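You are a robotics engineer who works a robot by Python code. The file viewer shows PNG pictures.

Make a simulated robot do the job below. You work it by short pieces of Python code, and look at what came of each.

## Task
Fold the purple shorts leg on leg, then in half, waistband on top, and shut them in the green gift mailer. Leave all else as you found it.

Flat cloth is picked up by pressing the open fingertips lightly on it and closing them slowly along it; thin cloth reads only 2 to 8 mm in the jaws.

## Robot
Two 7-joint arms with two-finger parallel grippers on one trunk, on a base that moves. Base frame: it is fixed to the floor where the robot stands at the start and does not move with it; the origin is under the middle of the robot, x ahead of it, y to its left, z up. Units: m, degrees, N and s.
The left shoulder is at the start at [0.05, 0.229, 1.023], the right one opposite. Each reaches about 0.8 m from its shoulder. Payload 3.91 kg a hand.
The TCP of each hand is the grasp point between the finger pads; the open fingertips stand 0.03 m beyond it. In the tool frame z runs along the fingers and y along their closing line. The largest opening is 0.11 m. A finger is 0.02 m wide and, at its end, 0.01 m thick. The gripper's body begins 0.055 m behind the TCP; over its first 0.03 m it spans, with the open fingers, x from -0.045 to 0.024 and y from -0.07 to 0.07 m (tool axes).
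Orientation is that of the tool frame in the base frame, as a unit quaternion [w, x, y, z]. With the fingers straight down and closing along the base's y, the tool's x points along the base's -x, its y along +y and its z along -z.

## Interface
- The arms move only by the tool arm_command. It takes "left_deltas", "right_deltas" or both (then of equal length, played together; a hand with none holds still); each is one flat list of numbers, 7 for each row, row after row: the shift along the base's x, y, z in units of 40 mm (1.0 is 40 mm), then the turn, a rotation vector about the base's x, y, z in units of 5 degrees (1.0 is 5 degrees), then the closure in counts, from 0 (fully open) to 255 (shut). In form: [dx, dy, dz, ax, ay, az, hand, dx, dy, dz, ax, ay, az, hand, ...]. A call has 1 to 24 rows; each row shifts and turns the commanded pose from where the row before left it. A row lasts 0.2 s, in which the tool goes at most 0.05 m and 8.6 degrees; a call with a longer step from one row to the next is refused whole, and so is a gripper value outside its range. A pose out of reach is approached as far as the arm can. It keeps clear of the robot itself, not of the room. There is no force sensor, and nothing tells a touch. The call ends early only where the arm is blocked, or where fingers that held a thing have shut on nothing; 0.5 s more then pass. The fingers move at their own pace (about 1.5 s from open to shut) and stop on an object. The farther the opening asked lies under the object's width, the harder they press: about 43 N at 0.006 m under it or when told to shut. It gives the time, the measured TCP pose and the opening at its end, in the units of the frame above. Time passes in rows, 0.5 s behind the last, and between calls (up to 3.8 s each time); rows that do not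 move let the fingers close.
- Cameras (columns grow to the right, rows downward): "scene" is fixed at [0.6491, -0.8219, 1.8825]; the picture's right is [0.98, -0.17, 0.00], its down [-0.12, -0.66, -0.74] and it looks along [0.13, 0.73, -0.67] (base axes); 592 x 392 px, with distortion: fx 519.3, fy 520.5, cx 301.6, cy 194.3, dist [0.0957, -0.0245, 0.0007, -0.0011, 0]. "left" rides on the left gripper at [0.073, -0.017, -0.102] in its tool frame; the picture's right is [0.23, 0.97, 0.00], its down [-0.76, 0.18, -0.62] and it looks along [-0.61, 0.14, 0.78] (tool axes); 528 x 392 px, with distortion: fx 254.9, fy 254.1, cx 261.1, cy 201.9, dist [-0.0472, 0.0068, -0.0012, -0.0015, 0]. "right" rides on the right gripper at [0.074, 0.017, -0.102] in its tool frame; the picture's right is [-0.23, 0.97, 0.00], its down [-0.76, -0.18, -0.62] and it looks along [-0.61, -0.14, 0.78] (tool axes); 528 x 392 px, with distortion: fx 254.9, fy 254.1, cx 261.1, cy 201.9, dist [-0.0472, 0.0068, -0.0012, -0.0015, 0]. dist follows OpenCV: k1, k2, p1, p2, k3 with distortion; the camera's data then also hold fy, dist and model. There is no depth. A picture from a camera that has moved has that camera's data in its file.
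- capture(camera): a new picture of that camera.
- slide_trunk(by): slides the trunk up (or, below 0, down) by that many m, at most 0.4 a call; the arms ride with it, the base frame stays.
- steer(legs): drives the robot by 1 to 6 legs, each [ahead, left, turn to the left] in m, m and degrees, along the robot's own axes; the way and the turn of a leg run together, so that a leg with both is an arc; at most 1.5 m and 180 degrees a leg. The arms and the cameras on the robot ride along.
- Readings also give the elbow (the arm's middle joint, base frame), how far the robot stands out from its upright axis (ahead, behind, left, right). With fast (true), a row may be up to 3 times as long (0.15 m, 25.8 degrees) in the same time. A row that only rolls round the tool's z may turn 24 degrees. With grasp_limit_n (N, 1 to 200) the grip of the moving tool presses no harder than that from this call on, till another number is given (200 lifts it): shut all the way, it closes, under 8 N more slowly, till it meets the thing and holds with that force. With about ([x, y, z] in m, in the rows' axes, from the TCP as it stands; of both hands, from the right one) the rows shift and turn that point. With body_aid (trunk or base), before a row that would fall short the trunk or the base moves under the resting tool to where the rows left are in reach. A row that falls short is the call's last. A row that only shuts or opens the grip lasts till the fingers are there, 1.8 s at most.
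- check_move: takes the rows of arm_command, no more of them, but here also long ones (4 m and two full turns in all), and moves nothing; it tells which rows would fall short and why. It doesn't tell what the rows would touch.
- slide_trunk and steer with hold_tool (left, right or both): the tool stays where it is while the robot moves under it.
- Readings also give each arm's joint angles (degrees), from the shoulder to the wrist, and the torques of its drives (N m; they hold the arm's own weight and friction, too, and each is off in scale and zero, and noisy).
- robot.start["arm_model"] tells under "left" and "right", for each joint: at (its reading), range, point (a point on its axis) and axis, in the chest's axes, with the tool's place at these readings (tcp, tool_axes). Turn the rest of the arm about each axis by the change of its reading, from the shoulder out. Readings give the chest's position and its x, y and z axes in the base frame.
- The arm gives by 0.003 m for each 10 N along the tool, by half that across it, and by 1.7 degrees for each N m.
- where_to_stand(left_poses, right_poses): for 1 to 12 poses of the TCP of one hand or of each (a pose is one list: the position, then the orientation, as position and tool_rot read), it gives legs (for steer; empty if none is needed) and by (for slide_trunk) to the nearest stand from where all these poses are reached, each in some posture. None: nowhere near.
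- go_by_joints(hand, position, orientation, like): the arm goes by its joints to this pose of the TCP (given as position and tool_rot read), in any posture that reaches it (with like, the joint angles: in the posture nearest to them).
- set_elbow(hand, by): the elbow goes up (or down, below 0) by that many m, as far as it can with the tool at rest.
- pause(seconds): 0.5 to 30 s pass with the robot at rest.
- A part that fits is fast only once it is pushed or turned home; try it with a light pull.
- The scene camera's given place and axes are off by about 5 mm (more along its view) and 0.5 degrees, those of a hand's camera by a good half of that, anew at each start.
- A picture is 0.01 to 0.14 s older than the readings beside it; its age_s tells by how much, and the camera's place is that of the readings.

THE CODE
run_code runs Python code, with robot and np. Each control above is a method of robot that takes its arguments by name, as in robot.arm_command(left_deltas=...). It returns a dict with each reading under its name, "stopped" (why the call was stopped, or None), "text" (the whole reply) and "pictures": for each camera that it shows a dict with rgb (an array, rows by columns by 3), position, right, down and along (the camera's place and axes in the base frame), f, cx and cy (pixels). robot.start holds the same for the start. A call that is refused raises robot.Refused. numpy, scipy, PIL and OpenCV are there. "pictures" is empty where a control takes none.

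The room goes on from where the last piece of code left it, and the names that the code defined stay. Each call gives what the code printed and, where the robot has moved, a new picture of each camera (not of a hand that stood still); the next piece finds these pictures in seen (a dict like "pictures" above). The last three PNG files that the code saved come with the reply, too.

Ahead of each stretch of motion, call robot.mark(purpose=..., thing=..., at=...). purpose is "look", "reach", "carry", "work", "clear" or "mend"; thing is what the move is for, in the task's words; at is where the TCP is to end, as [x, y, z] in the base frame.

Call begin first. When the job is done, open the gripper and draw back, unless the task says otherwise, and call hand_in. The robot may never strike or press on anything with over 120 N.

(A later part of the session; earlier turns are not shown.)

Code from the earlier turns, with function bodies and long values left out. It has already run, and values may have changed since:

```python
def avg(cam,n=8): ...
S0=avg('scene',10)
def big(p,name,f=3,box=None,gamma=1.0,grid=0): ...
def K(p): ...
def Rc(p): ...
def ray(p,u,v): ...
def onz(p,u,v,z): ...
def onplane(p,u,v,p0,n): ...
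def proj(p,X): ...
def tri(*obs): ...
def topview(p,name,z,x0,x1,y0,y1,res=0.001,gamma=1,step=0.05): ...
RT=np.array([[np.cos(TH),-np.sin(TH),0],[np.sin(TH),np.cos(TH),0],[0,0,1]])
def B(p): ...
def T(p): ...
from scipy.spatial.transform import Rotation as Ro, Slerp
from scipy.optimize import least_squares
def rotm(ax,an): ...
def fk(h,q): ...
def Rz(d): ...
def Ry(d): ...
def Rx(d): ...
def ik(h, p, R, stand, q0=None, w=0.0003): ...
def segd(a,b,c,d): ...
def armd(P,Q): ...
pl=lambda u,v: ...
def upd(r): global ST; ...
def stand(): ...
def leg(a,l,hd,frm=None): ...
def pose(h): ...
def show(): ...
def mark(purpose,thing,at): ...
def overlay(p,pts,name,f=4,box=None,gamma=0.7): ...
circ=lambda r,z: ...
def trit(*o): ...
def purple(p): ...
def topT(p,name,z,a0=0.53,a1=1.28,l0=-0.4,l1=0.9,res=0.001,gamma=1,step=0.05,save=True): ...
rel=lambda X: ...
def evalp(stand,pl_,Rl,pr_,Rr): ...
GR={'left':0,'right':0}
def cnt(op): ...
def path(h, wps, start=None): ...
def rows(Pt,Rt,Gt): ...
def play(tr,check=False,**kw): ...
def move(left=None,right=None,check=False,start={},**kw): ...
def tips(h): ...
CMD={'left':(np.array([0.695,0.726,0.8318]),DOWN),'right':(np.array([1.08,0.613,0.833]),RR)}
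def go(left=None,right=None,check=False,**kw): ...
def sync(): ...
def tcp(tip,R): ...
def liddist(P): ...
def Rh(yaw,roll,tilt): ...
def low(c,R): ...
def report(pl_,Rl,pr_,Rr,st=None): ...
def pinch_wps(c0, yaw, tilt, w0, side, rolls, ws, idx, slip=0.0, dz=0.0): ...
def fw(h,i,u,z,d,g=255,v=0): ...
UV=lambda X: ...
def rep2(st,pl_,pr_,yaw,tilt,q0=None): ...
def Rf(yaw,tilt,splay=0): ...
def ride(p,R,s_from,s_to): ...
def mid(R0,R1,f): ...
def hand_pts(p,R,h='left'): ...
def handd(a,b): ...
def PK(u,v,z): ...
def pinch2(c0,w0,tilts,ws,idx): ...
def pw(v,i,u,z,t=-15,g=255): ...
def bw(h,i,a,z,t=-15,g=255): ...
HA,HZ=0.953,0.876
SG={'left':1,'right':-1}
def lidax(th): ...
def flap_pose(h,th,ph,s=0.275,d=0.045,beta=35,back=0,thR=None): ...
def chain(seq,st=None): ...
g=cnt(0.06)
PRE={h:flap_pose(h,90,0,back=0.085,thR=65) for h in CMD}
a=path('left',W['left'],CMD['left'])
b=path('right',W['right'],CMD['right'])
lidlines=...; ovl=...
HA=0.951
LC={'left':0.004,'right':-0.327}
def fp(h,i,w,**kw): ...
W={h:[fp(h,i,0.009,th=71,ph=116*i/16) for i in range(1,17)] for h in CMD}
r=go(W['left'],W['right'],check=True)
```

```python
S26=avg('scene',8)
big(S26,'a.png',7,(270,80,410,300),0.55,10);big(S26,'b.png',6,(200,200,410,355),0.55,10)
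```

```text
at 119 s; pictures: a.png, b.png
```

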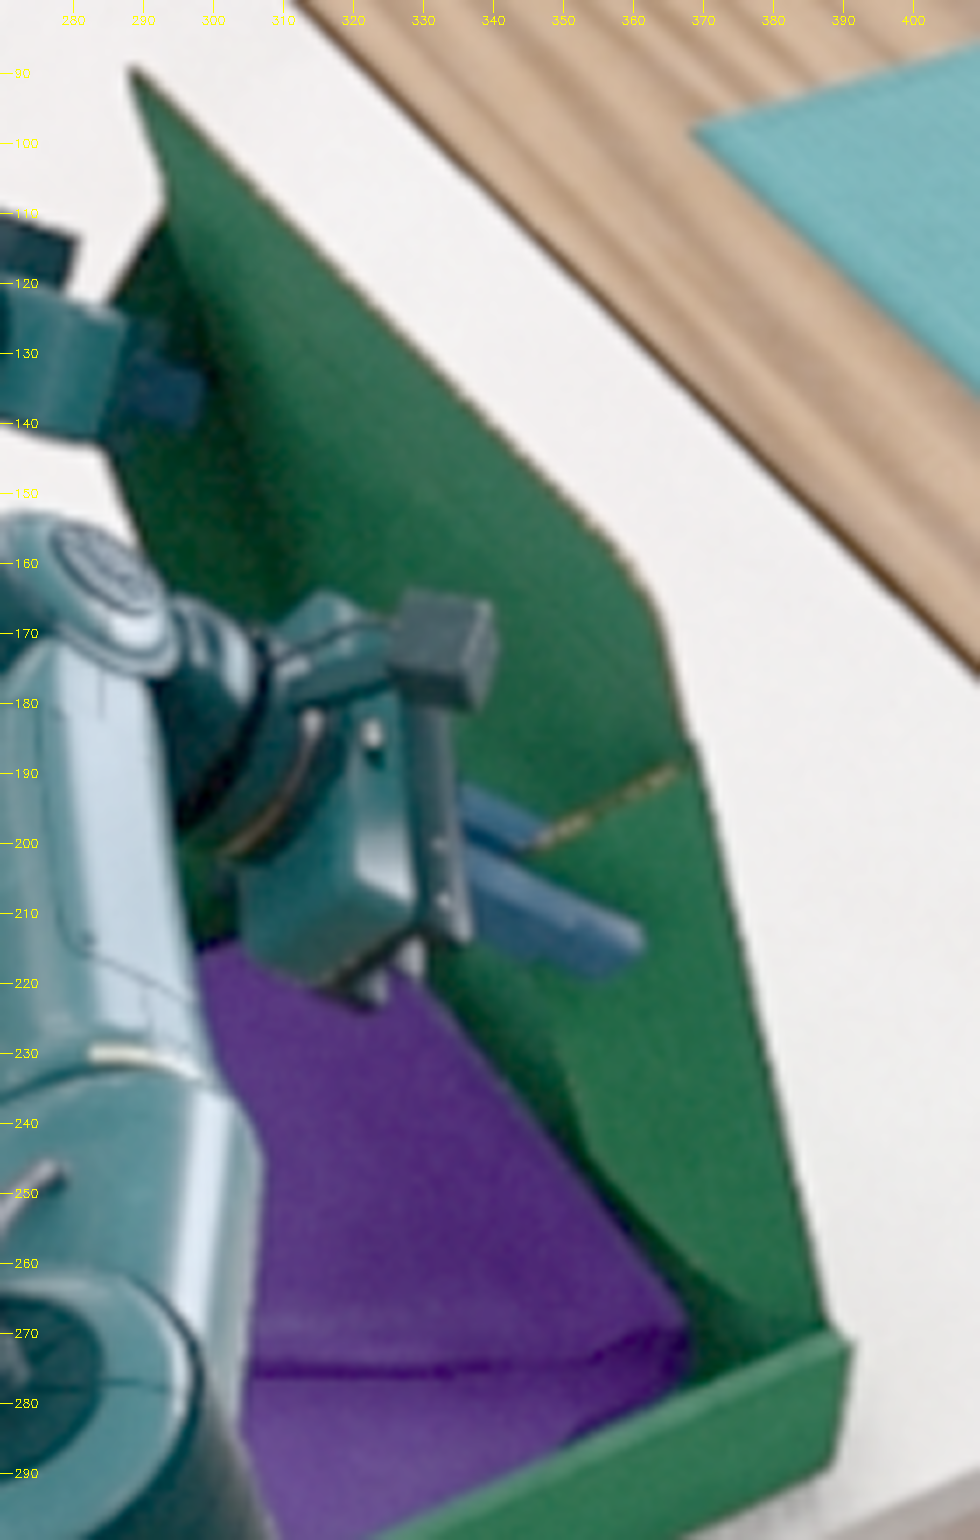

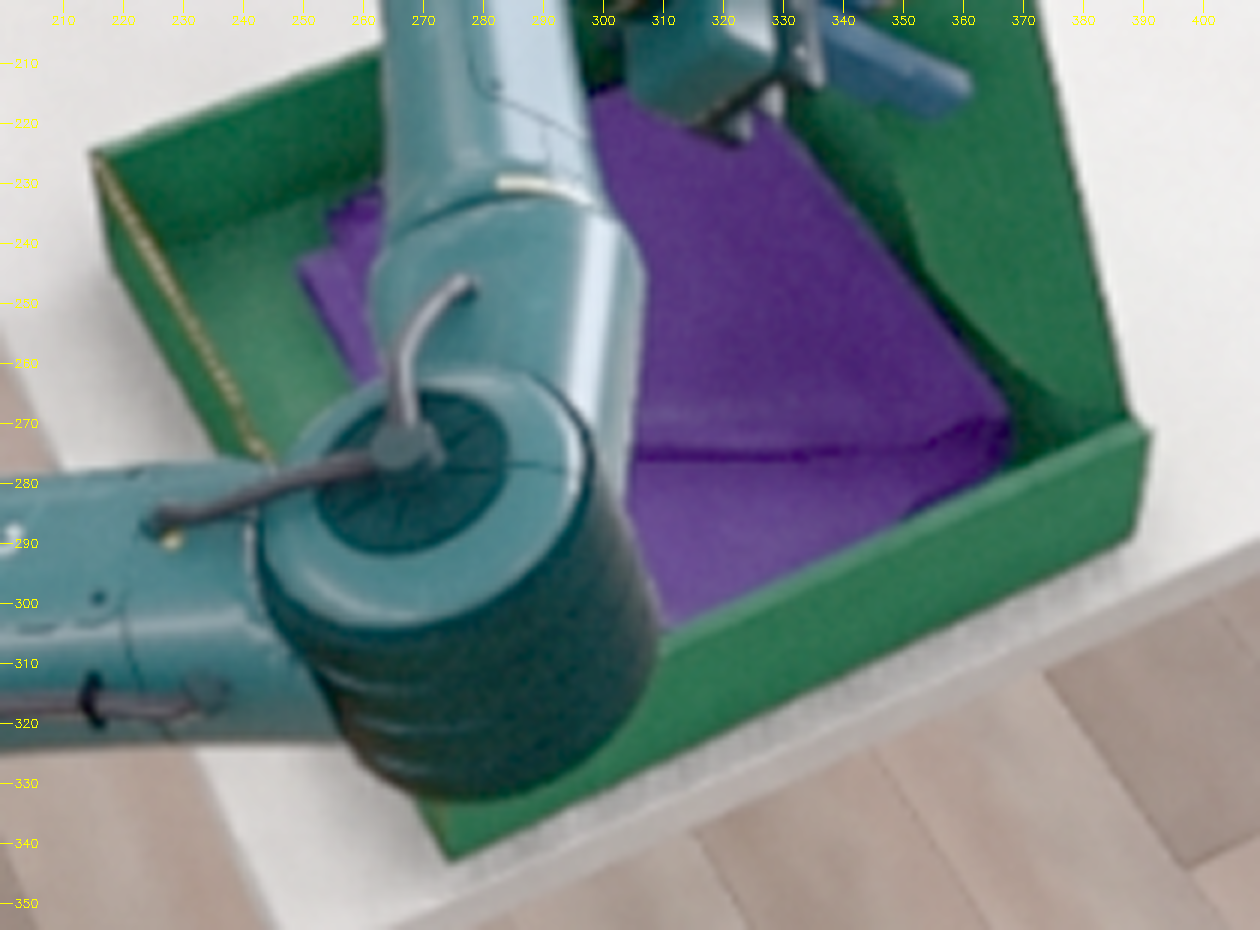

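```python
MP={'FLt':T(onz(S0,217.3,221.3,0.873)),'FRb':T(onz(S0,272.8,340,0.805)),'BRt':T(onz(S0,391,270.5,0.873)),'BRb':T(onz(S0,388,289,0.805)),'FRt':T(onz(S0,272,322.5,0.873)),'BLt':T(onz(S0,322.7,184.8,0.873)),'FLb':T(onz(S0,219,238,0.805))}
BC=np.array([0.79,-0.16,0])
BOX=[0,0,0]
def bx(p,b=None):
    b=BOX if b is None else b
    return (np.array(p,float)-BC)@Rz(b[2]).T+BC+[b[0],b[1],0]
def fitbox(S,obs,lid=None,th0=70):
    def f(x):
        r=[proj(S,B(bx(MP[k],x)))[0]-uv for k,uv in obs.items()]
        for (s,l),uv in (lid or {}).items():
            r.append(proj(S,B(bx(np.array([0.953,l,0.875])+s*lidax(x[3])[0],x)))[0]-uv)
        return np.r_[np.concatenate(r),1e-4*(x[3]-th0)]
    r=least_squares(f,[0,0,0,th0],x_scale=[.01,.01,1,1]);print(r.x,r.fun.round(1));return r.x
x=fitbox(S26,{'FLt':(214.3,224.5),'FRb':(275,343),'BRt':(391.5,271.3),'BRb':(388.5,289.3)},{(0.315,0.0085):(293.5,108.5),(0.319,-0.321):(368.3,186.5)})
BOX=list(x[:3])
_fp0=flap_pose
def flap_pose2(h,**kw):
    p,R=_fp0(h,**kw);return bx(p),Rz(BOX[2])@R
def inlid(p,th,h):
    q=Rz(-BOX[2])@(np.array(p)-BC-[BOX[0],BOX[1],0])+BC-[HA,LC[h],HZ];sh,nh=lidax(th)
    return dict(s=round(q@sh,4),d=round(np.hypot(q@nh,q[1]),4),ph=round(np.degrees(np.arctan2(q@nh,SG[h]*q[1])),1))
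for h in CMD: print(h,inlid(pose(h)[0],x[3],h))
seq=[]
for th,bl,br,sr in[(65,35,28,0.28),(55,35,18,0.288),(45,35,8,0.295),(35,35,3,0.298),(27,35,0,0.298)]:
    seq.append((th,flap_pose2('left',th=th,ph=97,beta=bl),flap_pose2('right',th=th,ph=97,beta=br,s=sr)))
chain(seq)
```

```text
[-0.0047 -0.0066  1.503  73.582 ] [ 1.2  0.5 -0.2  0.6 -0.  -0.2  0.   0.3 -0.2 -0.2 -0.5 -1.   0. ]
left {'s': np.float64(0.27), 'd': np.float64(0.0474), 'ph': np.float64(106.1)}
right {'s': np.float64(0.2725), 'd': np.float64(0.0588), 'ph': np.float64(115.0)}
65 [ 107.   39. -102.  124.   40.  -87.  101.] 0.0 [ 109.   49. -101.  120. -130.   72.   84.] 0.0 arm 0.297 hand 0.163 zmin 1.067 wr [ 0.62 -0.03  1.2 ]
55 [ 101.   38. -108.  134.   21.  -96.  112.] 0.0 [ 107.   54. -102.  130. -134.   74.   90.] 0.0 arm 0.306 hand 0.165 zmin 1.017 wr [ 0.57 -0.03  1.14]
45 [  94.   34. -119.  137.    1. -108.  120.] 0.0 [ 103.   57. -105.  139. -142.   76.   95.] 0.0 arm 0.315 hand 0.168 zmin 0.962 wr [ 0.53 -0.03  1.07]
35 [  69.   36. -112.  134.  -32. -112.  108.] 0.0 [  96.   56. -109.  141. -152.   79.  101.] 0.016 arm 0.315 hand 0.169 zmin 0.905 wr [ 0.5  -0.03  1.  ]
27 [  58.   35. -114.  126.  -50. -112.  109.] 0.0 [ 114.   30. -144.  141. -161.   86.  139.] 0.023 arm 0.299 hand 0.17 zmin 0.853 wr [ 0.49 -0.03  0.94]
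at 119 s; pictures: none, as the robot has not moved
```

```python
def fp(h,i,w,**kw): p,R=flap_pose2(h,**kw);return (i,p,R,cnt(w))
W={'left':[fp('left',2,0.009,th=73.5,ph=108,s=0.272),fp('left',3,0.0013,th=73.5,ph=106,s=0.272),fp('left',5,0.0013,th=73.5,ph=106,s=0.272)]}
go(W['left'],grasp_limit_n=12);show()
L27=avg('left',3);big(L27,'a.png',4,(150,80,380,280),0.5,20)
for st in[(0.15,-0.165,0,1.172),(0.15,-0.165,0,1.08)]:
    print(st);chain([('now',pose('left'),pose('right'))]+seq,st)
```

```text
left at [ 0.8236 -0.0125  1.1242] err mm [ 0.   1.4 -0.3] deg [-0.  -0.1  0.1] open 0.0027 tq [11.99, -2.84, 5.52, -0.22, -0.64, 0.6, 0.2]
t 120.7 stand [ 0.2673 -0.1303 -2.      1.1718] out [0.6, 0.3, 0.44, 0.45]
left [ 0.8236 -0.0125  1.1242] z [ 0.758  0.179 -0.627] y [-0.291  0.954 -0.079] open 0.0027 elb [0.588 0.24  1.247] 
   q [106.6, 33.4, -96.4, 108.6, 52.9, -88.4, 96.6] tq [11.99, -2.84, 5.52, -0.22, -0.64, 0.6, 0.2]
right [ 0.8226 -0.307   1.1224] z [ 0.756 -0.25  -0.605] y [-0.417 -0.896 -0.151] open 0.0081 elb [ 0.557 -0.534  1.25 ] 
   q [108.0, 35.2, -99.3, 108.5, -128.6, 86.3, 102.5] tq [13.48, -2.71, 5.46, -0.66, -0.53, -0.39, -0.01]
(0.15, -0.165, 0, 1.172)
now [103.  26. -97.  79.  53. -72.  79.] 0.0 [ 104.   22. -100.   77. -128.   75.   91.] 0.0 arm 0.213 hand 0.107 zmin 1.103 wr [ 0.68 -0.05  1.24]
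65 [101.  35. -99.  97.  39. -68.  85.] 0.0 [ 105.   36. -101.   93. -128.   64.   76.] 0.0 arm 0.297 hand 0.163 zmin 1.067 wr [ 0.62 -0.03  1.2 ]
55 [  95.   39. -102.  110.   19.  -74.   99.] 0.0 [ 103.   41. -102.  105. -132.   66.   83.] 0.0 arm 0.306 hand 0.165 zmin 1.017 wr [ 0.57 -0.03  1.14]
45 [  88.   40. -107.  116.   -2.  -81.  109.] 0.0 [ 100.   45. -103.  114. -139.   67.   89.] 0.0 arm 0.315 hand 0.168 zmin 0.962 wr [ 0.53 -0.03  1.07]
35 [  80.   38. -113.  115.  -21.  -88.  118.] 0.0 [  93.   48. -106.  122. -156.   69.   99.] 0.0 arm 0.317 hand 0.169 zmin 0.905 wr [ 0.5  -0.03  1.  ]
27 [  74.   35. -118.  109.  -35.  -95.  125.] 0.0 [ 117.   29. -144.  123. -161.   65.  136.] 0.007 arm 0.315 hand 0.17 zmin 0.853 wr [ 0.49 -0.03  0.94]
(0.15, -0.165, 0, 1.08)
now [110.  23. -92.  71.  60. -77.  70.] 0.0 [ 111.   19.  -95.   70. -121.   80.   81.] 0.0 arm 0.213 hand 0.107 zmin 1.103 wr [ 0.68 -0.05  1.24]
65 [108.  34. -93.  93.  50. -73.  75.] 0.0 [ 111.   34.  -94.   87. -118.   70.   65.] 0.0 arm 0.297 hand 0.163 zmin 1.067 wr [ 0.62 -0.03  1.2 ]
55 [104.  40. -95. 109.  32. -76.  89.] 0.0 [ 110.   40.  -94.  100. -121.   72.   73.] 0.0 arm 0.306 hand 0.165 zmin 1.017 wr [ 0.57 -0.03  1.14]
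45 [  97.   42. -100.  119.   12.  -81.  101.] 0.0 [ 108.   45.  -95.  112. -125.   73.   80.] 0.0 arm 0.315 hand 0.168 zmin 0.962 wr [ 0.53 -0.03  1.07]
35 [  90.   42. -107.  123.  -10.  -88.  110.] 0.0 [ 103.   49.  -98.  123. -140.   73.   90.] 0.0 arm 0.317 hand 0.169 zmin 0.905 wr [ 0.5  -0.03  1.  ]
27 [  84.   40. -113.  121.  -26.  -93.  116.] 0.0 [  96.   51. -101.  128. -155.   74.   98.] 0.0 arm 0.318 hand 0.17 zmin 0.853 wr [ 0.49 -0.03  0.94]
at 121 s; pictures: scene, left, a.png
```

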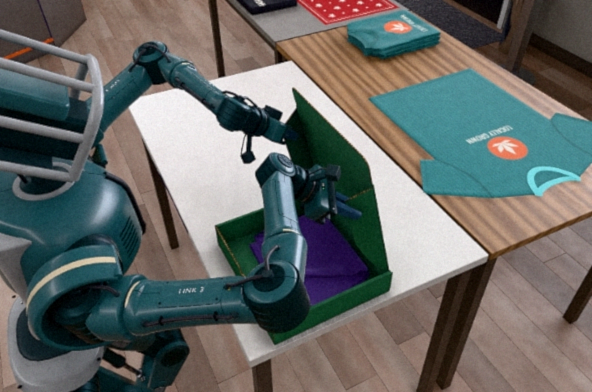

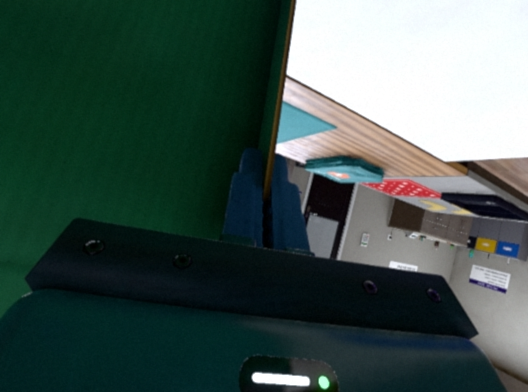

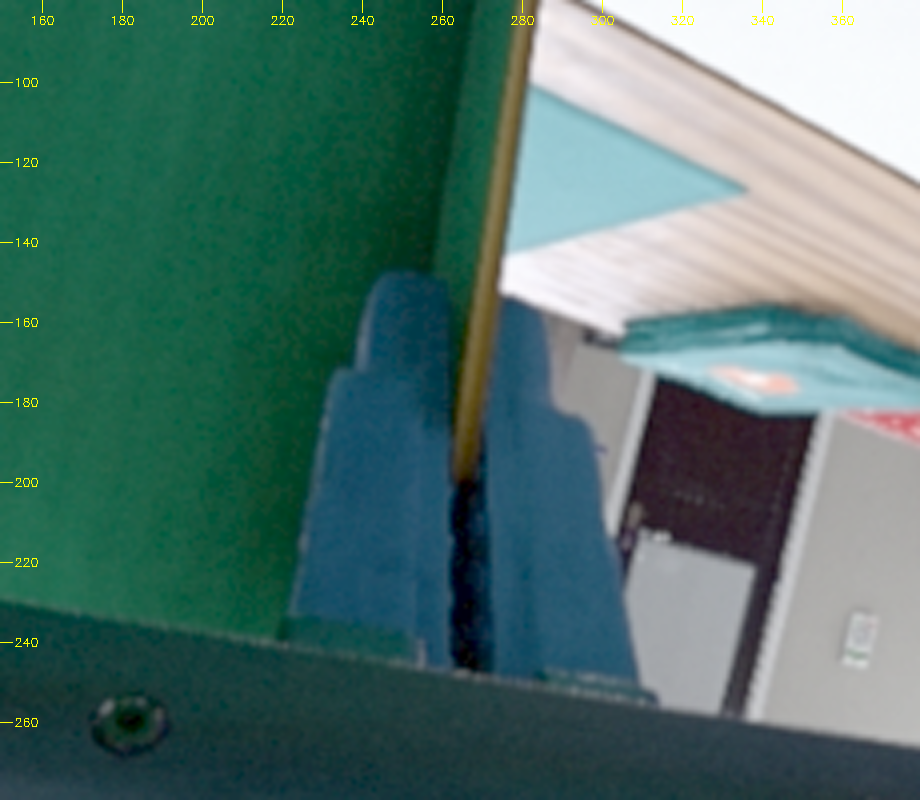

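```python
S27=avg('scene',8);R27=avg('right',3)
big(S27,'a.png',7,(270,80,410,300),0.55,10);big(S27,'b.png',6,(200,200,410,355),0.55,10);big(R27,'c.png',4,(130,0,380,280),0.5,20)
```

```text
at 121 s; pictures: a.png, b.png, c.png
```

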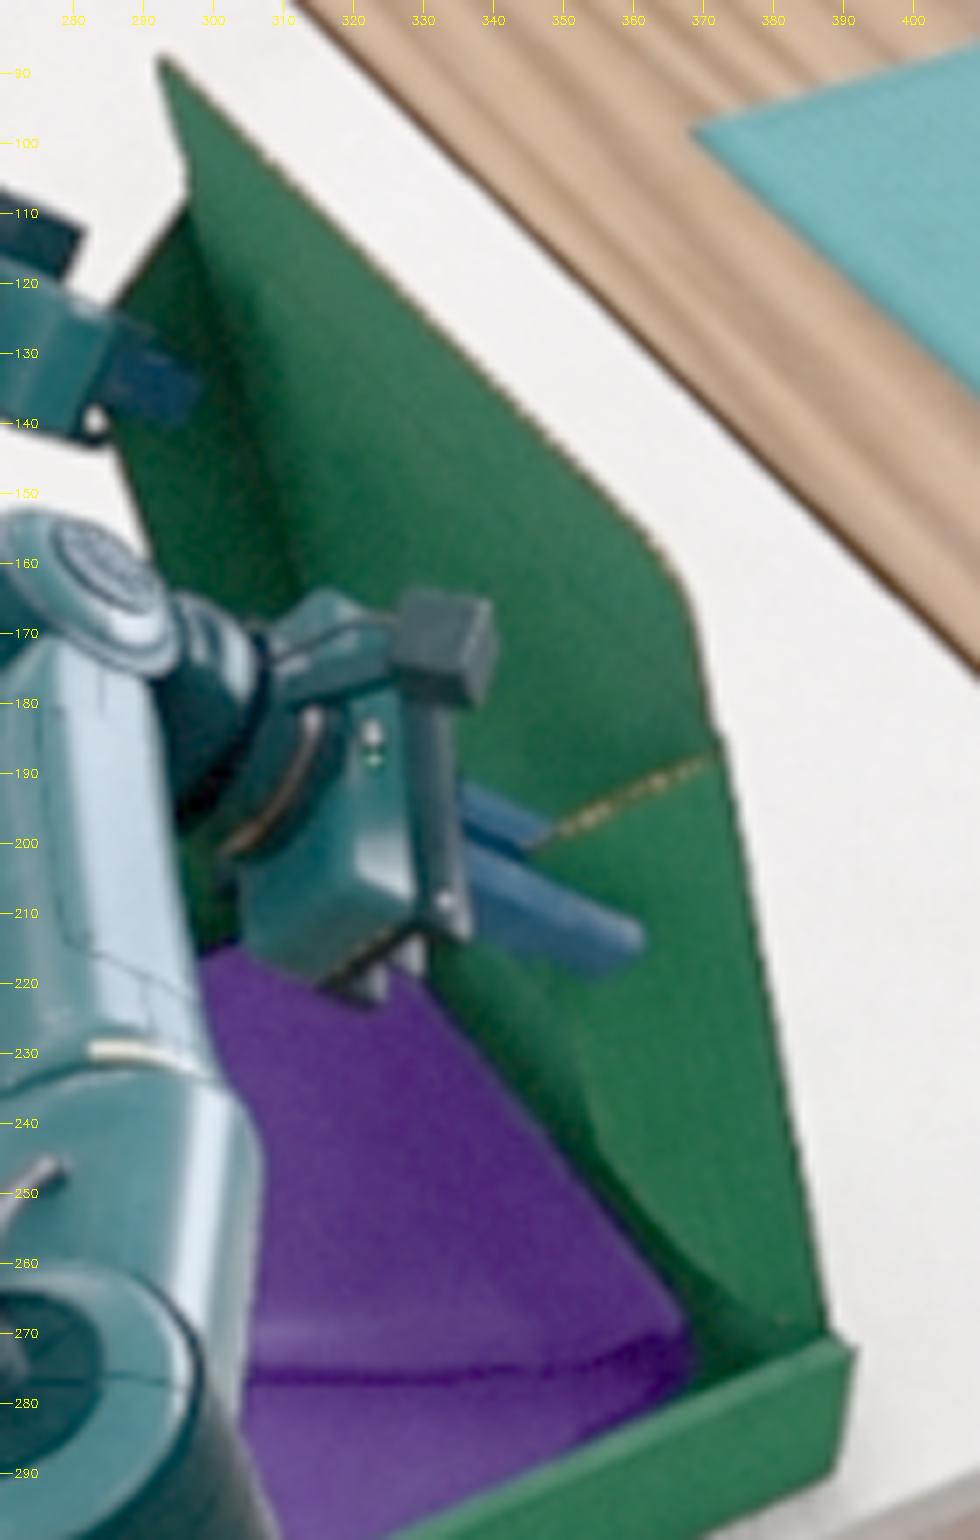

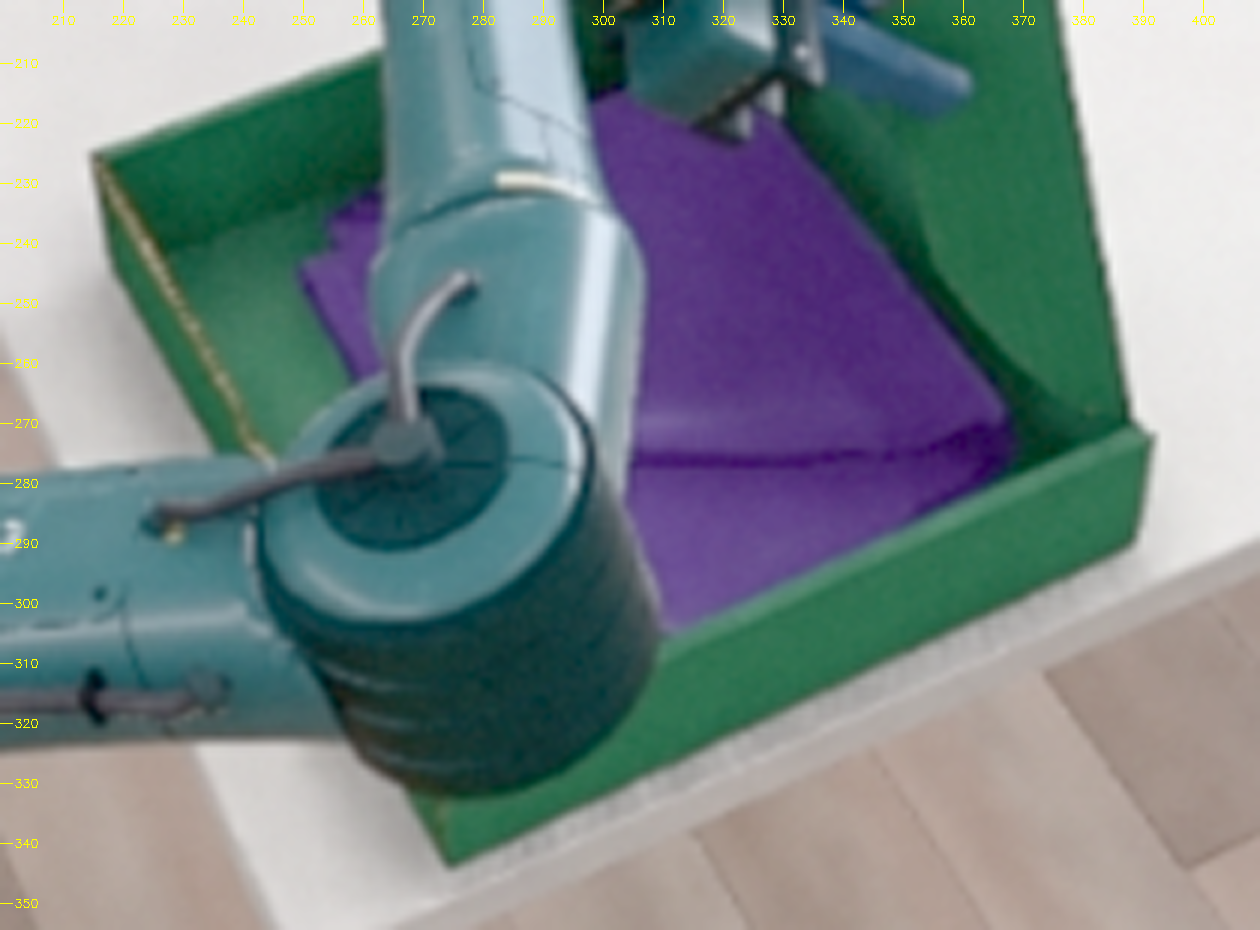

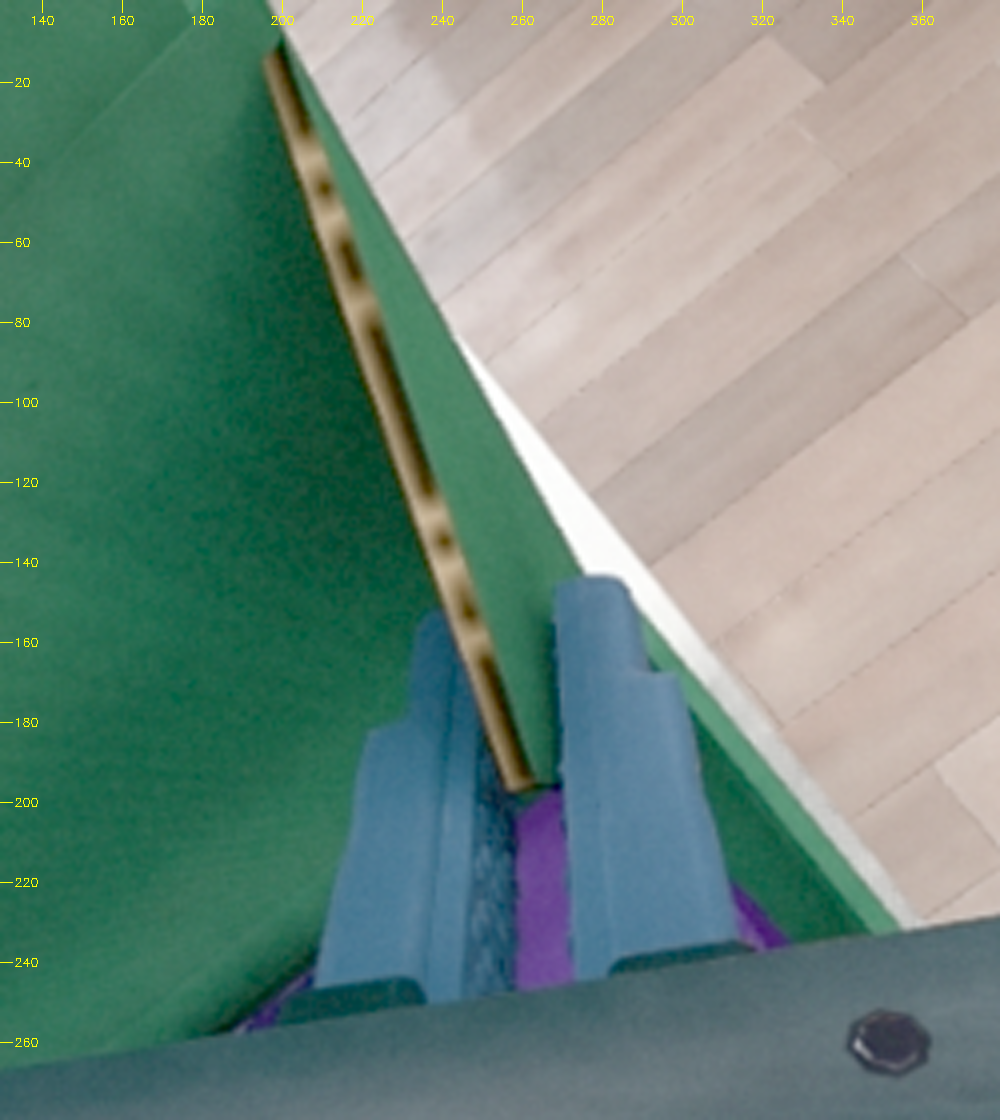

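```python
x=fitbox(S27,{'FLt':(214.7,224.7),'FRb':(274.8,344),'BRt':(392,272.2),'BRb':(388.7,290.3)},{(0.315,0.0085):(296.5,107),(0.319,-0.321):(372.5,185.3)})
BOX=list(x[:3]);TH0=x[3]
for h in CMD: print(h,inlid(pose(h)[0],TH0,h))
# the left hand is fixed to its flap: move it about the crease and the hinge
PL0,RL0_=CMD['left'];PH0=106
def left_at(th,ph):
    o=bx([HA,LC['left'],HZ]);Q=Rz(BOX[2]);sh=Q@lidax(TH0)[0];ax=Q@np.array([0,1.,0])
    A=rotm(sh,np.radians(ph-PH0)*SGN);Bm=rotm(ax,np.radians(th-TH0))
    return o+Bm@A@(PL0-o),Bm@A@RL0_
SGN=1
if inlid(left_at(TH0,96)[0],TH0,'left')['ph']>inlid(PL0,TH0,'left')['ph']: SGN=-1
print(SGN,inlid(left_at(60,96)[0],60,'left'))
Lw=[(i,*left_at(TH0-1.5*i/5,106-10*i/5),GR['left']) for i in range(1,6)]
Rw=[fp('right',5,0.013,th=TH0-1.5,ph=94,s=0.278,d=0.047,beta=30)]
go(Lw,Rw)
S28=avg('scene',6);R28=avg('right',3);L28=avg('left',2)
big(S28,'a.png',6,(260,80,410,300),0.55,10);big(R28,'c.png',4,(130,0,380,280),0.5,20);big(L28,'b.png',4,(150,80,380,280),0.5,20)
```

```text
[-0.0052 -0.0089  1.357  75.1791] [ 1.   0.7 -0.   0.5 -0.2 -0.1  0.1  0.3  0.2  0.1 -0.8 -1.1  0. ]
left {'s': np.float64(0.2702), 'd': np.float64(0.0518), 'ph': np.float64(99.5)}
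right {'s': np.float64(0.2706), 'd': np.float64(0.0656), 'ph': np.float64(115.3)}
1 {'s': np.float64(0.2706), 'd': np.float64(0.052), 'ph': np.float64(91.1)}
left at [ 0.8154 -0.0051  1.1219] err mm [-0.6 -0.   0.8] deg [ 0.1  0.1 -0.2] open 0.0027 tq [10.22, -1.55, 4.68, 0.01, -0.37, 0.54, 0.34]
right at [ 0.8258 -0.3319  1.1298] err mm [-0.8 -0.2  0.2] deg [ 0.1 -0.  -0.1] open 0.0135 tq [14.01, -2.76, 5.85, -0.86, -0.65, -0.49, 0.0]
at 122 s; pictures: scene, right, left, a.png, c.png, b.png
```

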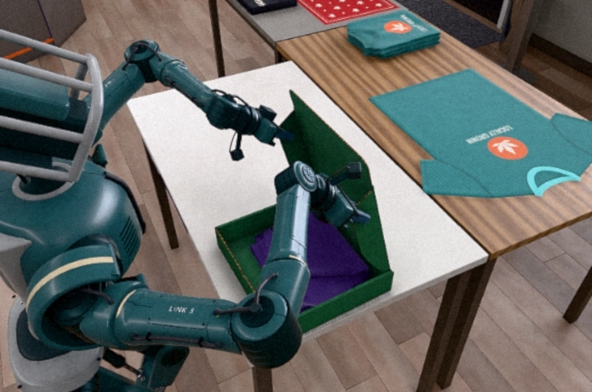

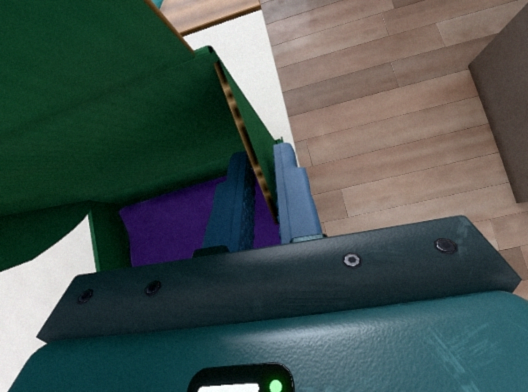

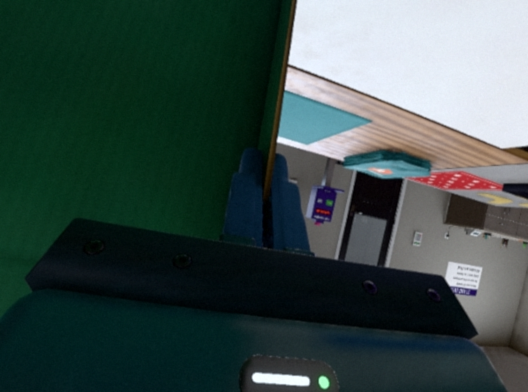

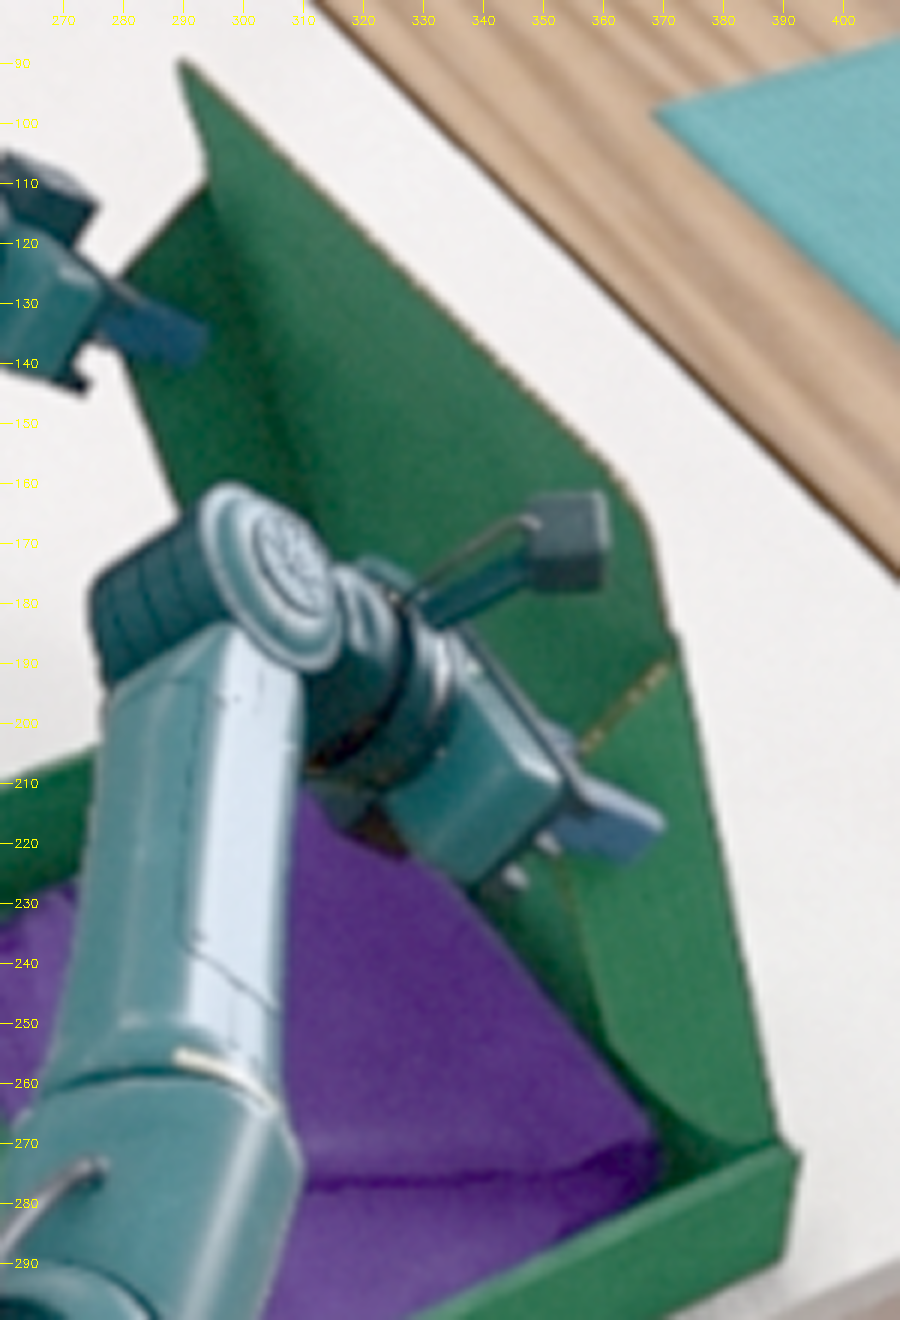

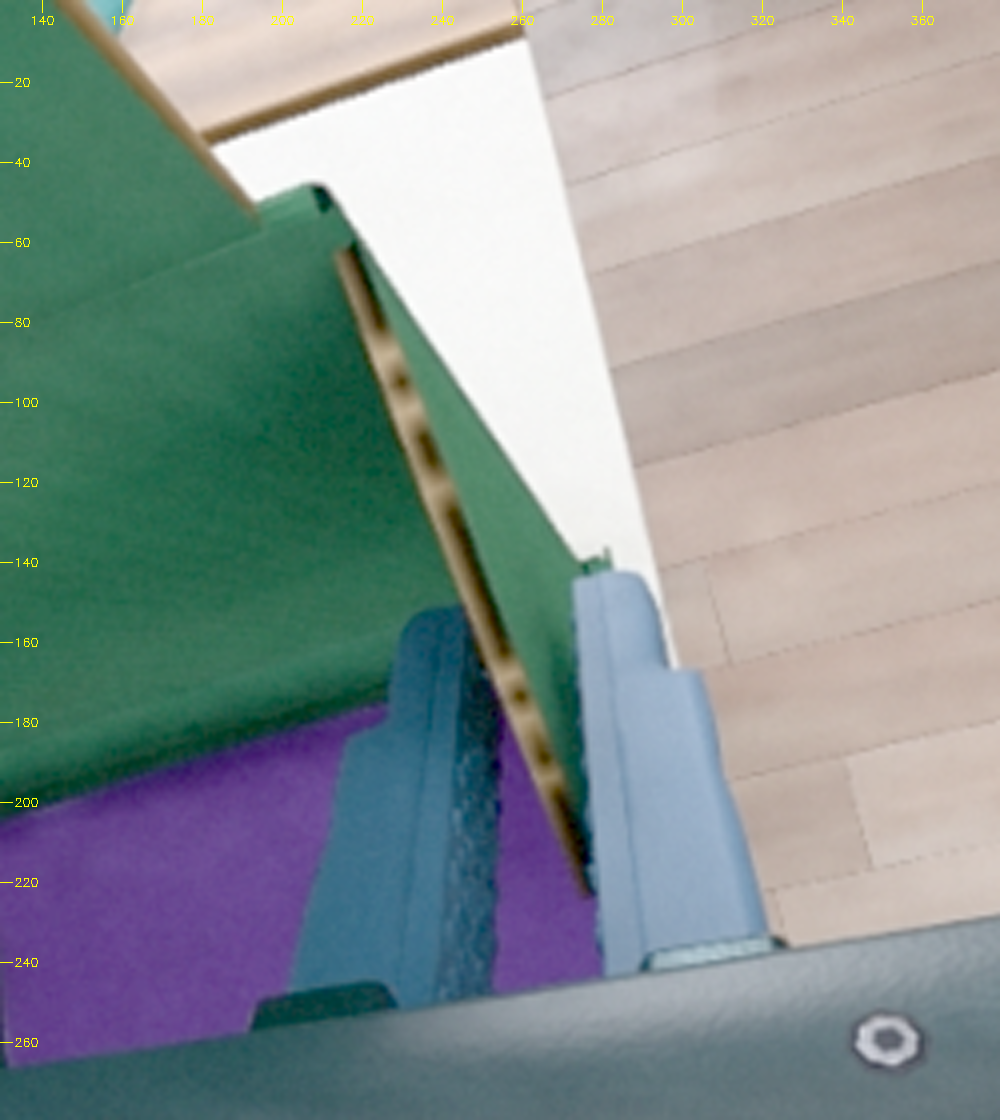

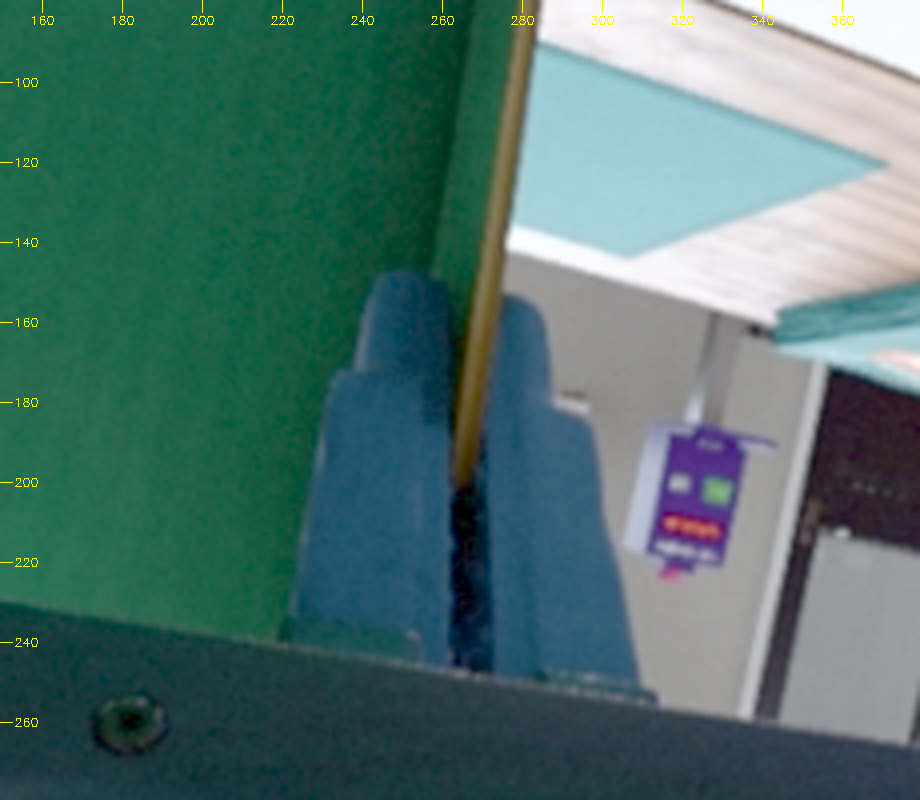

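```python
def on_s(p,uv,th,s):
    sh=Rz(BOX[2])@lidax(th)[0];o=bx([HA,0,HZ])+s*sh
    X=T(onplane(p,*uv,B(o),B(sh)));q=Rz(-BOX[2])@(X-bx([HA,0,HZ]));return np.array([q@lidax(th)[1],q[1]])
th=TH0-1.5
a=on_s(R28,(215.5,61),th,0.311);b=on_s(R28,(277,223),th,0.289);print('right',a,b,np.degrees(np.arctan2(b[0]-a[0],-(b[1]-a[1]))))
print('front flap end',on_s(R28,(194,55),th,0.319),'lid corner',on_s(R28,(208,45),th,0.317))
b=on_s(L28,(265.5,201),th,0.289);print('left corner',b)
print(Rz(-BOX[2])@pose('left')[1][:,1], lidax(th))
```

```text
right [-0.0037 -0.3249] [ 0.062  -0.3279] 87.4115846127786
front flap end [-0.0042 -0.3202] lid corner [-0.0066 -0.3251]
left corner [ 0.0957 -0.0066]
[-0.0974  0.9946 -0.0361] (array([-0.281 ,  0.    ,  0.9597]), array([-0.9597,  0.    , -0.281 ]))
at 122 s; pictures: none, as the robot has not moved
```

```python
def lidco(X,th):
    q=Rz(-BOX[2])@(X-bx([HA,0,HZ]));return np.array([q@lidax(th)[0],q@lidax(th)[1],q[1]]).round(4)
def on_n(p,uv,th,n):
    nh=Rz(BOX[2])@lidax(th)[1];return lidco(T(onplane(p,*uv,B(bx([HA,0,HZ])+n*nh),B(nh))),th)
for n in(-0.003,0.0):
    print(n,[on_n(R28,uv,th,n) for uv in[(150,75),(194,56),(208,46),(145,0),(215,62)]])
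p,R=pose('right')
print('flap corner on finger face',lidco(T(onplane(R28,279,223,B(p+R[:,1]*0.0065),B(R[:,1]))),th))
for uv in[(273.5,144),(282,142.5),(290,143.5),(296,167),(304,167.5),(321,233),(281,240)]:
    X=T(onplane(R28,uv[0]-3,uv[1]+2.5,B(p+R[:,0]*0.01),B(R[:,0])));print(uv,(R.T@(X-p)).round(4))
```

```text
-0.003 [array([ 0.3194, -0.003 , -0.3042]), array([ 0.3209, -0.003 , -0.3206]), array([ 0.3236, -0.003 , -0.3262]), array([ 0.3494, -0.003 , -0.3212]), array([ 0.3121, -0.003 , -0.3249])]
0.0 [array([ 0.3257, -0.    , -0.307 ]), array([ 0.3271, -0.    , -0.3221]), array([ 0.3296, -0.    , -0.3274]), array([ 0.3534, -0.    , -0.3227]), array([ 0.319 ,  0.    , -0.3261])]
flap corner on finger face [ 0.2958  0.0607 -0.3295]
(273.5, 144) [0.01   0.0068 0.027 ]
(282, 142.5) [0.01   0.0115 0.0266]
(290, 143.5) [0.01   0.0157 0.0235]
(296, 167) [ 0.01    0.0165 -0.0008]
(304, 167.5) [ 0.01    0.02   -0.0025]
(321, 233) [ 0.01    0.0205 -0.0434]
(281, 240) [ 0.01    0.0072 -0.0436]
at 122 s; pictures: none, as the robot has not moved
```

```python
LC['right']=-0.325
SF=0.321;LF=-0.320
def front_pose(th,pf,y=0.04,depth=0.016,cam=-1,back=0,yaw=0):
    sh,nh=lidax(th);p=np.radians(pf);yh=sh*np.cos(p)+nh*np.sin(p);f=np.array([0,1.,0])
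    P=np.array([HA,LF+depth-0.03-back,HZ])+SF*sh+y*yh;x=cam*yh
    return bx(P),Rz(BOX[2])@np.stack([x,np.cross(f,x),f],1)
def straddle(th,a_=0.04,b_=0.04,pf=103,l=-0.13,cam=1):
    sh,nh=lidax(th);p=np.radians(pf);yh=sh*np.cos(p)+nh*np.sin(p);c=np.array([HA,l,HZ])+SF*sh
    A=c-a_*sh;Bq=c+b_*yh;y=(A-Bq);w=np.linalg.norm(y);y/=w;f=np.array([y[2],0,-y[0]]);y=y*cam
    return bx((A+Bq)/2-0.03*f),Rz(BOX[2])@np.stack([np.cross(y,f),y,f],1),w
for st in[(0.15,-0.165,0,1.172),(0.15,-0.165,0,1.08)]:
  for cam in(-1,1):
    print(st,cam)
    sq=[(t,left_at(t,96),flap_pose2('right',th=t,ph=99,beta=b,s=s_,d=0.047)) for t,b,s_ in[(55,18,0.288),(40,5,0.298),(31,0,0.298)]]
    pm=flap_pose2('right',th=31,ph=50,beta=40,s=0.36,d=0.08)
    sq+=[('side',left_at(31,96),front_pose(31,0,cam=cam)),('45',straddle(40)[:2],front_pose(28,50,cam=cam)),('100',straddle(14)[:2],front_pose(12,100,cam=cam))]
    chain(sq if cam==-1 else sq[2:],st)
```

```text
(0.15, -0.165, 0, 1.172) -1
55 [  95.   40. -105.  111.   16.  -73.  101.] 0.0 [ 103.   41. -101.  105. -133.   68.   85.] 0.0 arm 0.31 hand 0.166 zmin 1.006 wr [ 0.56 -0.02  1.13]
40 [  84.   40. -113.  116.  -15.  -84.  116.] 0.0 [  96.   46. -103.  119. -147.   70.   96.] 0.0 arm 0.319 hand 0.17 zmin 0.922 wr [ 0.51 -0.02  1.02]
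31 [  76.   36. -118.  111.  -31.  -92.  124.] 0.0 [  94.   47. -112.  123. -161.   69.  107.] 0.0 arm 0.32 hand 0.171 zmin 0.867 wr [ 0.49 -0.02  0.95]
side [  76.   36. -118.  111.  -31.  -92.  124.] 0.0 [ 35.  36. -17.  84. -51.  82.  51.] 0.0 arm 0.347 hand 0.319 zmin 0.867 wr [ 0.49 -0.02  0.95]
45 [  87.    9.  -67.   73.   70. -105.  -30.] 0.0 [ 27.  30.  -9.  83. -58.  87.  -5.] 0.0 arm 0.228 hand 0.216 zmin 0.93 wr [ 0.66 -0.14  1.27]
100 [ 70.  20. -82. 109.  35. -94.  -6.] 0.0 [ 25.  22.  -6.  66. -67.  95. -88.] 0.0 arm 0.21 hand 0.213 zmin 0.84 wr [ 0.52 -0.15  1.1 ]
(0.15, -0.165, 0, 1.172) 1
31 [  82.   33. -125.  111.  -27.  -94.  129.] 0.0 [  93.   47. -111.  123. -161.   70.  107.] 0.0 arm 0.32 hand 0.171 zmin 0.867 wr [ 0.49 -0.02  0.95]
side [  82.   33. -125.  111.  -27.  -94.  129.] 0.0 [  98.   55. -123.   84. -161.  -68.    4.] 0.0 arm 0.347 hand 0.318 zmin 0.867 wr [ 0.49 -0.02  0.95]
45 [  89.   10.  -71.   73.   73. -103.  -30.] 0.0 [  91.   54. -122.   83. -161.  -68.  -56.] 0.0 arm 0.228 hand 0.211 zmin 0.938 wr [ 0.66 -0.14  1.27]
100 [ 73.  20. -85. 109.  37. -93.  -4.] 0.0 [  73.   45. -118.   66. -161.  -75. -130.] 0.0 arm 0.21 hand 0.206 zmin 0.81 wr [ 0.52 -0.15  1.1 ]
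(0.15, -0.165, 0, 1.08) -1
55 [105.  41. -99. 111.  29. -74.  92.] 0.0 [ 112.   39.  -97.  101. -120.   72.   76.] 0.0 arm 0.31 hand 0.166 zmin 1.006 wr [ 0.56 -0.02  1.13]
40 [  94.   43. -107.  122.   -3.  -84.  108.] 0.0 [ 108.   47.  -99.  118. -131.   73.   88.] 0.0 arm 0.319 hand 0.17 zmin 0.922 wr [ 0.51 -0.02  1.02]
31 [  87.   41. -113.  122.  -21.  -91.  115.] 0.0 [ 102.   49. -102.  126. -145.   73.   97.] 0.0 arm 0.32 hand 0.171 zmin 0.867 wr [ 0.49 -0.02  0.95]
side [  87.   41. -113.  122.  -21.  -91.  115.] 0.0 [ 46.  43. -23.  88. -44.  76.  60.] 0.0 arm 0.348 hand 0.319 zmin 0.867 wr [ 0.49 -0.02  0.95]
45 [  97.    5.  -63.   64.   73. -112.  -34.] 0.0 [ 36.  36. -12.  89. -52.  82.   6.] 0.0 arm 0.228 hand 0.216 zmin 0.93 wr [ 0.66 -0.14  1.27]
100 [  79.   19.  -74.  110.   46. -102.   -9.] 0.0 [ 27.  27.  -6.  80. -62.  90. -73.] 0.0 arm 0.21 hand 0.213 zmin 0.84 wr [ 0.52 -0.15  1.1 ]
(0.15, -0.165, 0, 1.08) 1
31 [  90.   40. -117.  122.  -20.  -92.  118.] 0.0 [ 100.   50. -100.  126. -145.   73.   96.] 0.0 arm 0.32 hand 0.171 zmin 0.867 wr [ 0.49 -0.02  0.95]
side [  90.   40. -117.  122.  -20.  -92.  118.] 0.0 [ 111.   57. -124.   88. -161.  -66.   15.] 0.0 arm 0.347 hand 0.318 zmin 0.867 wr [ 0.49 -0.02  0.95]
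45 [  98.    6.  -64.   64.   75. -111.  -34.] 0.0 [ 106.   58. -125.   89. -161.  -66.  -45.] 0.0 arm 0.228 hand 0.211 zmin 0.938 wr [ 0.66 -0.14  1.27]
100 [  80.   19.  -75.  110.   47. -101.   -8.] 0.0 [  88.   52. -121.   80. -161.  -70. -123.] 0.0 arm 0.21 hand 0.206 zmin 0.81 wr [ 0.52 -0.15  1.1 ]
at 122 s; pictures: none, as the robot has not moved
```

```python
mark('work','lid of the green gift mailer',left_at(32,96)[0])
before={h:pose(h) for h in CMD}
upd(robot.steer(legs=[leg(0.15,-0.165,0)],hold_tool='both'));show()
for h in CMD: print(h,((pose(h)[0]-before[h][0])*1000).round(1),Ro.from_matrix(pose(h)[1]@before[h][1].T).as_rotvec(degrees=True).round(2))
S29=avg('scene',8)
big(S29,'a.png',7,(270,80,410,300),0.55,10);big(S29,'b.png',6,(200,200,410,355),0.55,10)
```

```text
t 125.1 stand [ 0.148  -0.1699  0.      1.1721] out [0.7, 0.3, 0.44, 0.43]
left [ 0.8142 -0.0048  1.1216] z [ 0.797  0.08  -0.599] y [-0.126  0.991 -0.036] open 0.0027 elb [0.466 0.206 1.231] 
   q [103.0, 31.5, -97.7, 85.1, 52.5, -65.3, 72.3] tq [12.73, -2.21, 4.46, -0.11, 0.0, 0.12, 0.28]
right [ 0.8244 -0.3318  1.1291] z [ 0.72  -0.016 -0.693] y [-0.047 -0.999 -0.025] open 0.0135 elb [ 0.468 -0.533  1.245] 
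   q [105.9, 29.9, -99.0, 77.4, -113.5, 62.9, 58.6] tq [15.82, -1.96, 5.25, -0.98, -0.26, -0.64, -0.04]
left [-1.3  0.3 -0.3] [ 0.07 -0.41  0.32]
right [-1.4  0.1 -0.7] [ 0.19  0.23 -0.06]
at 125 s; pictures: scene, a.png, b.png
```

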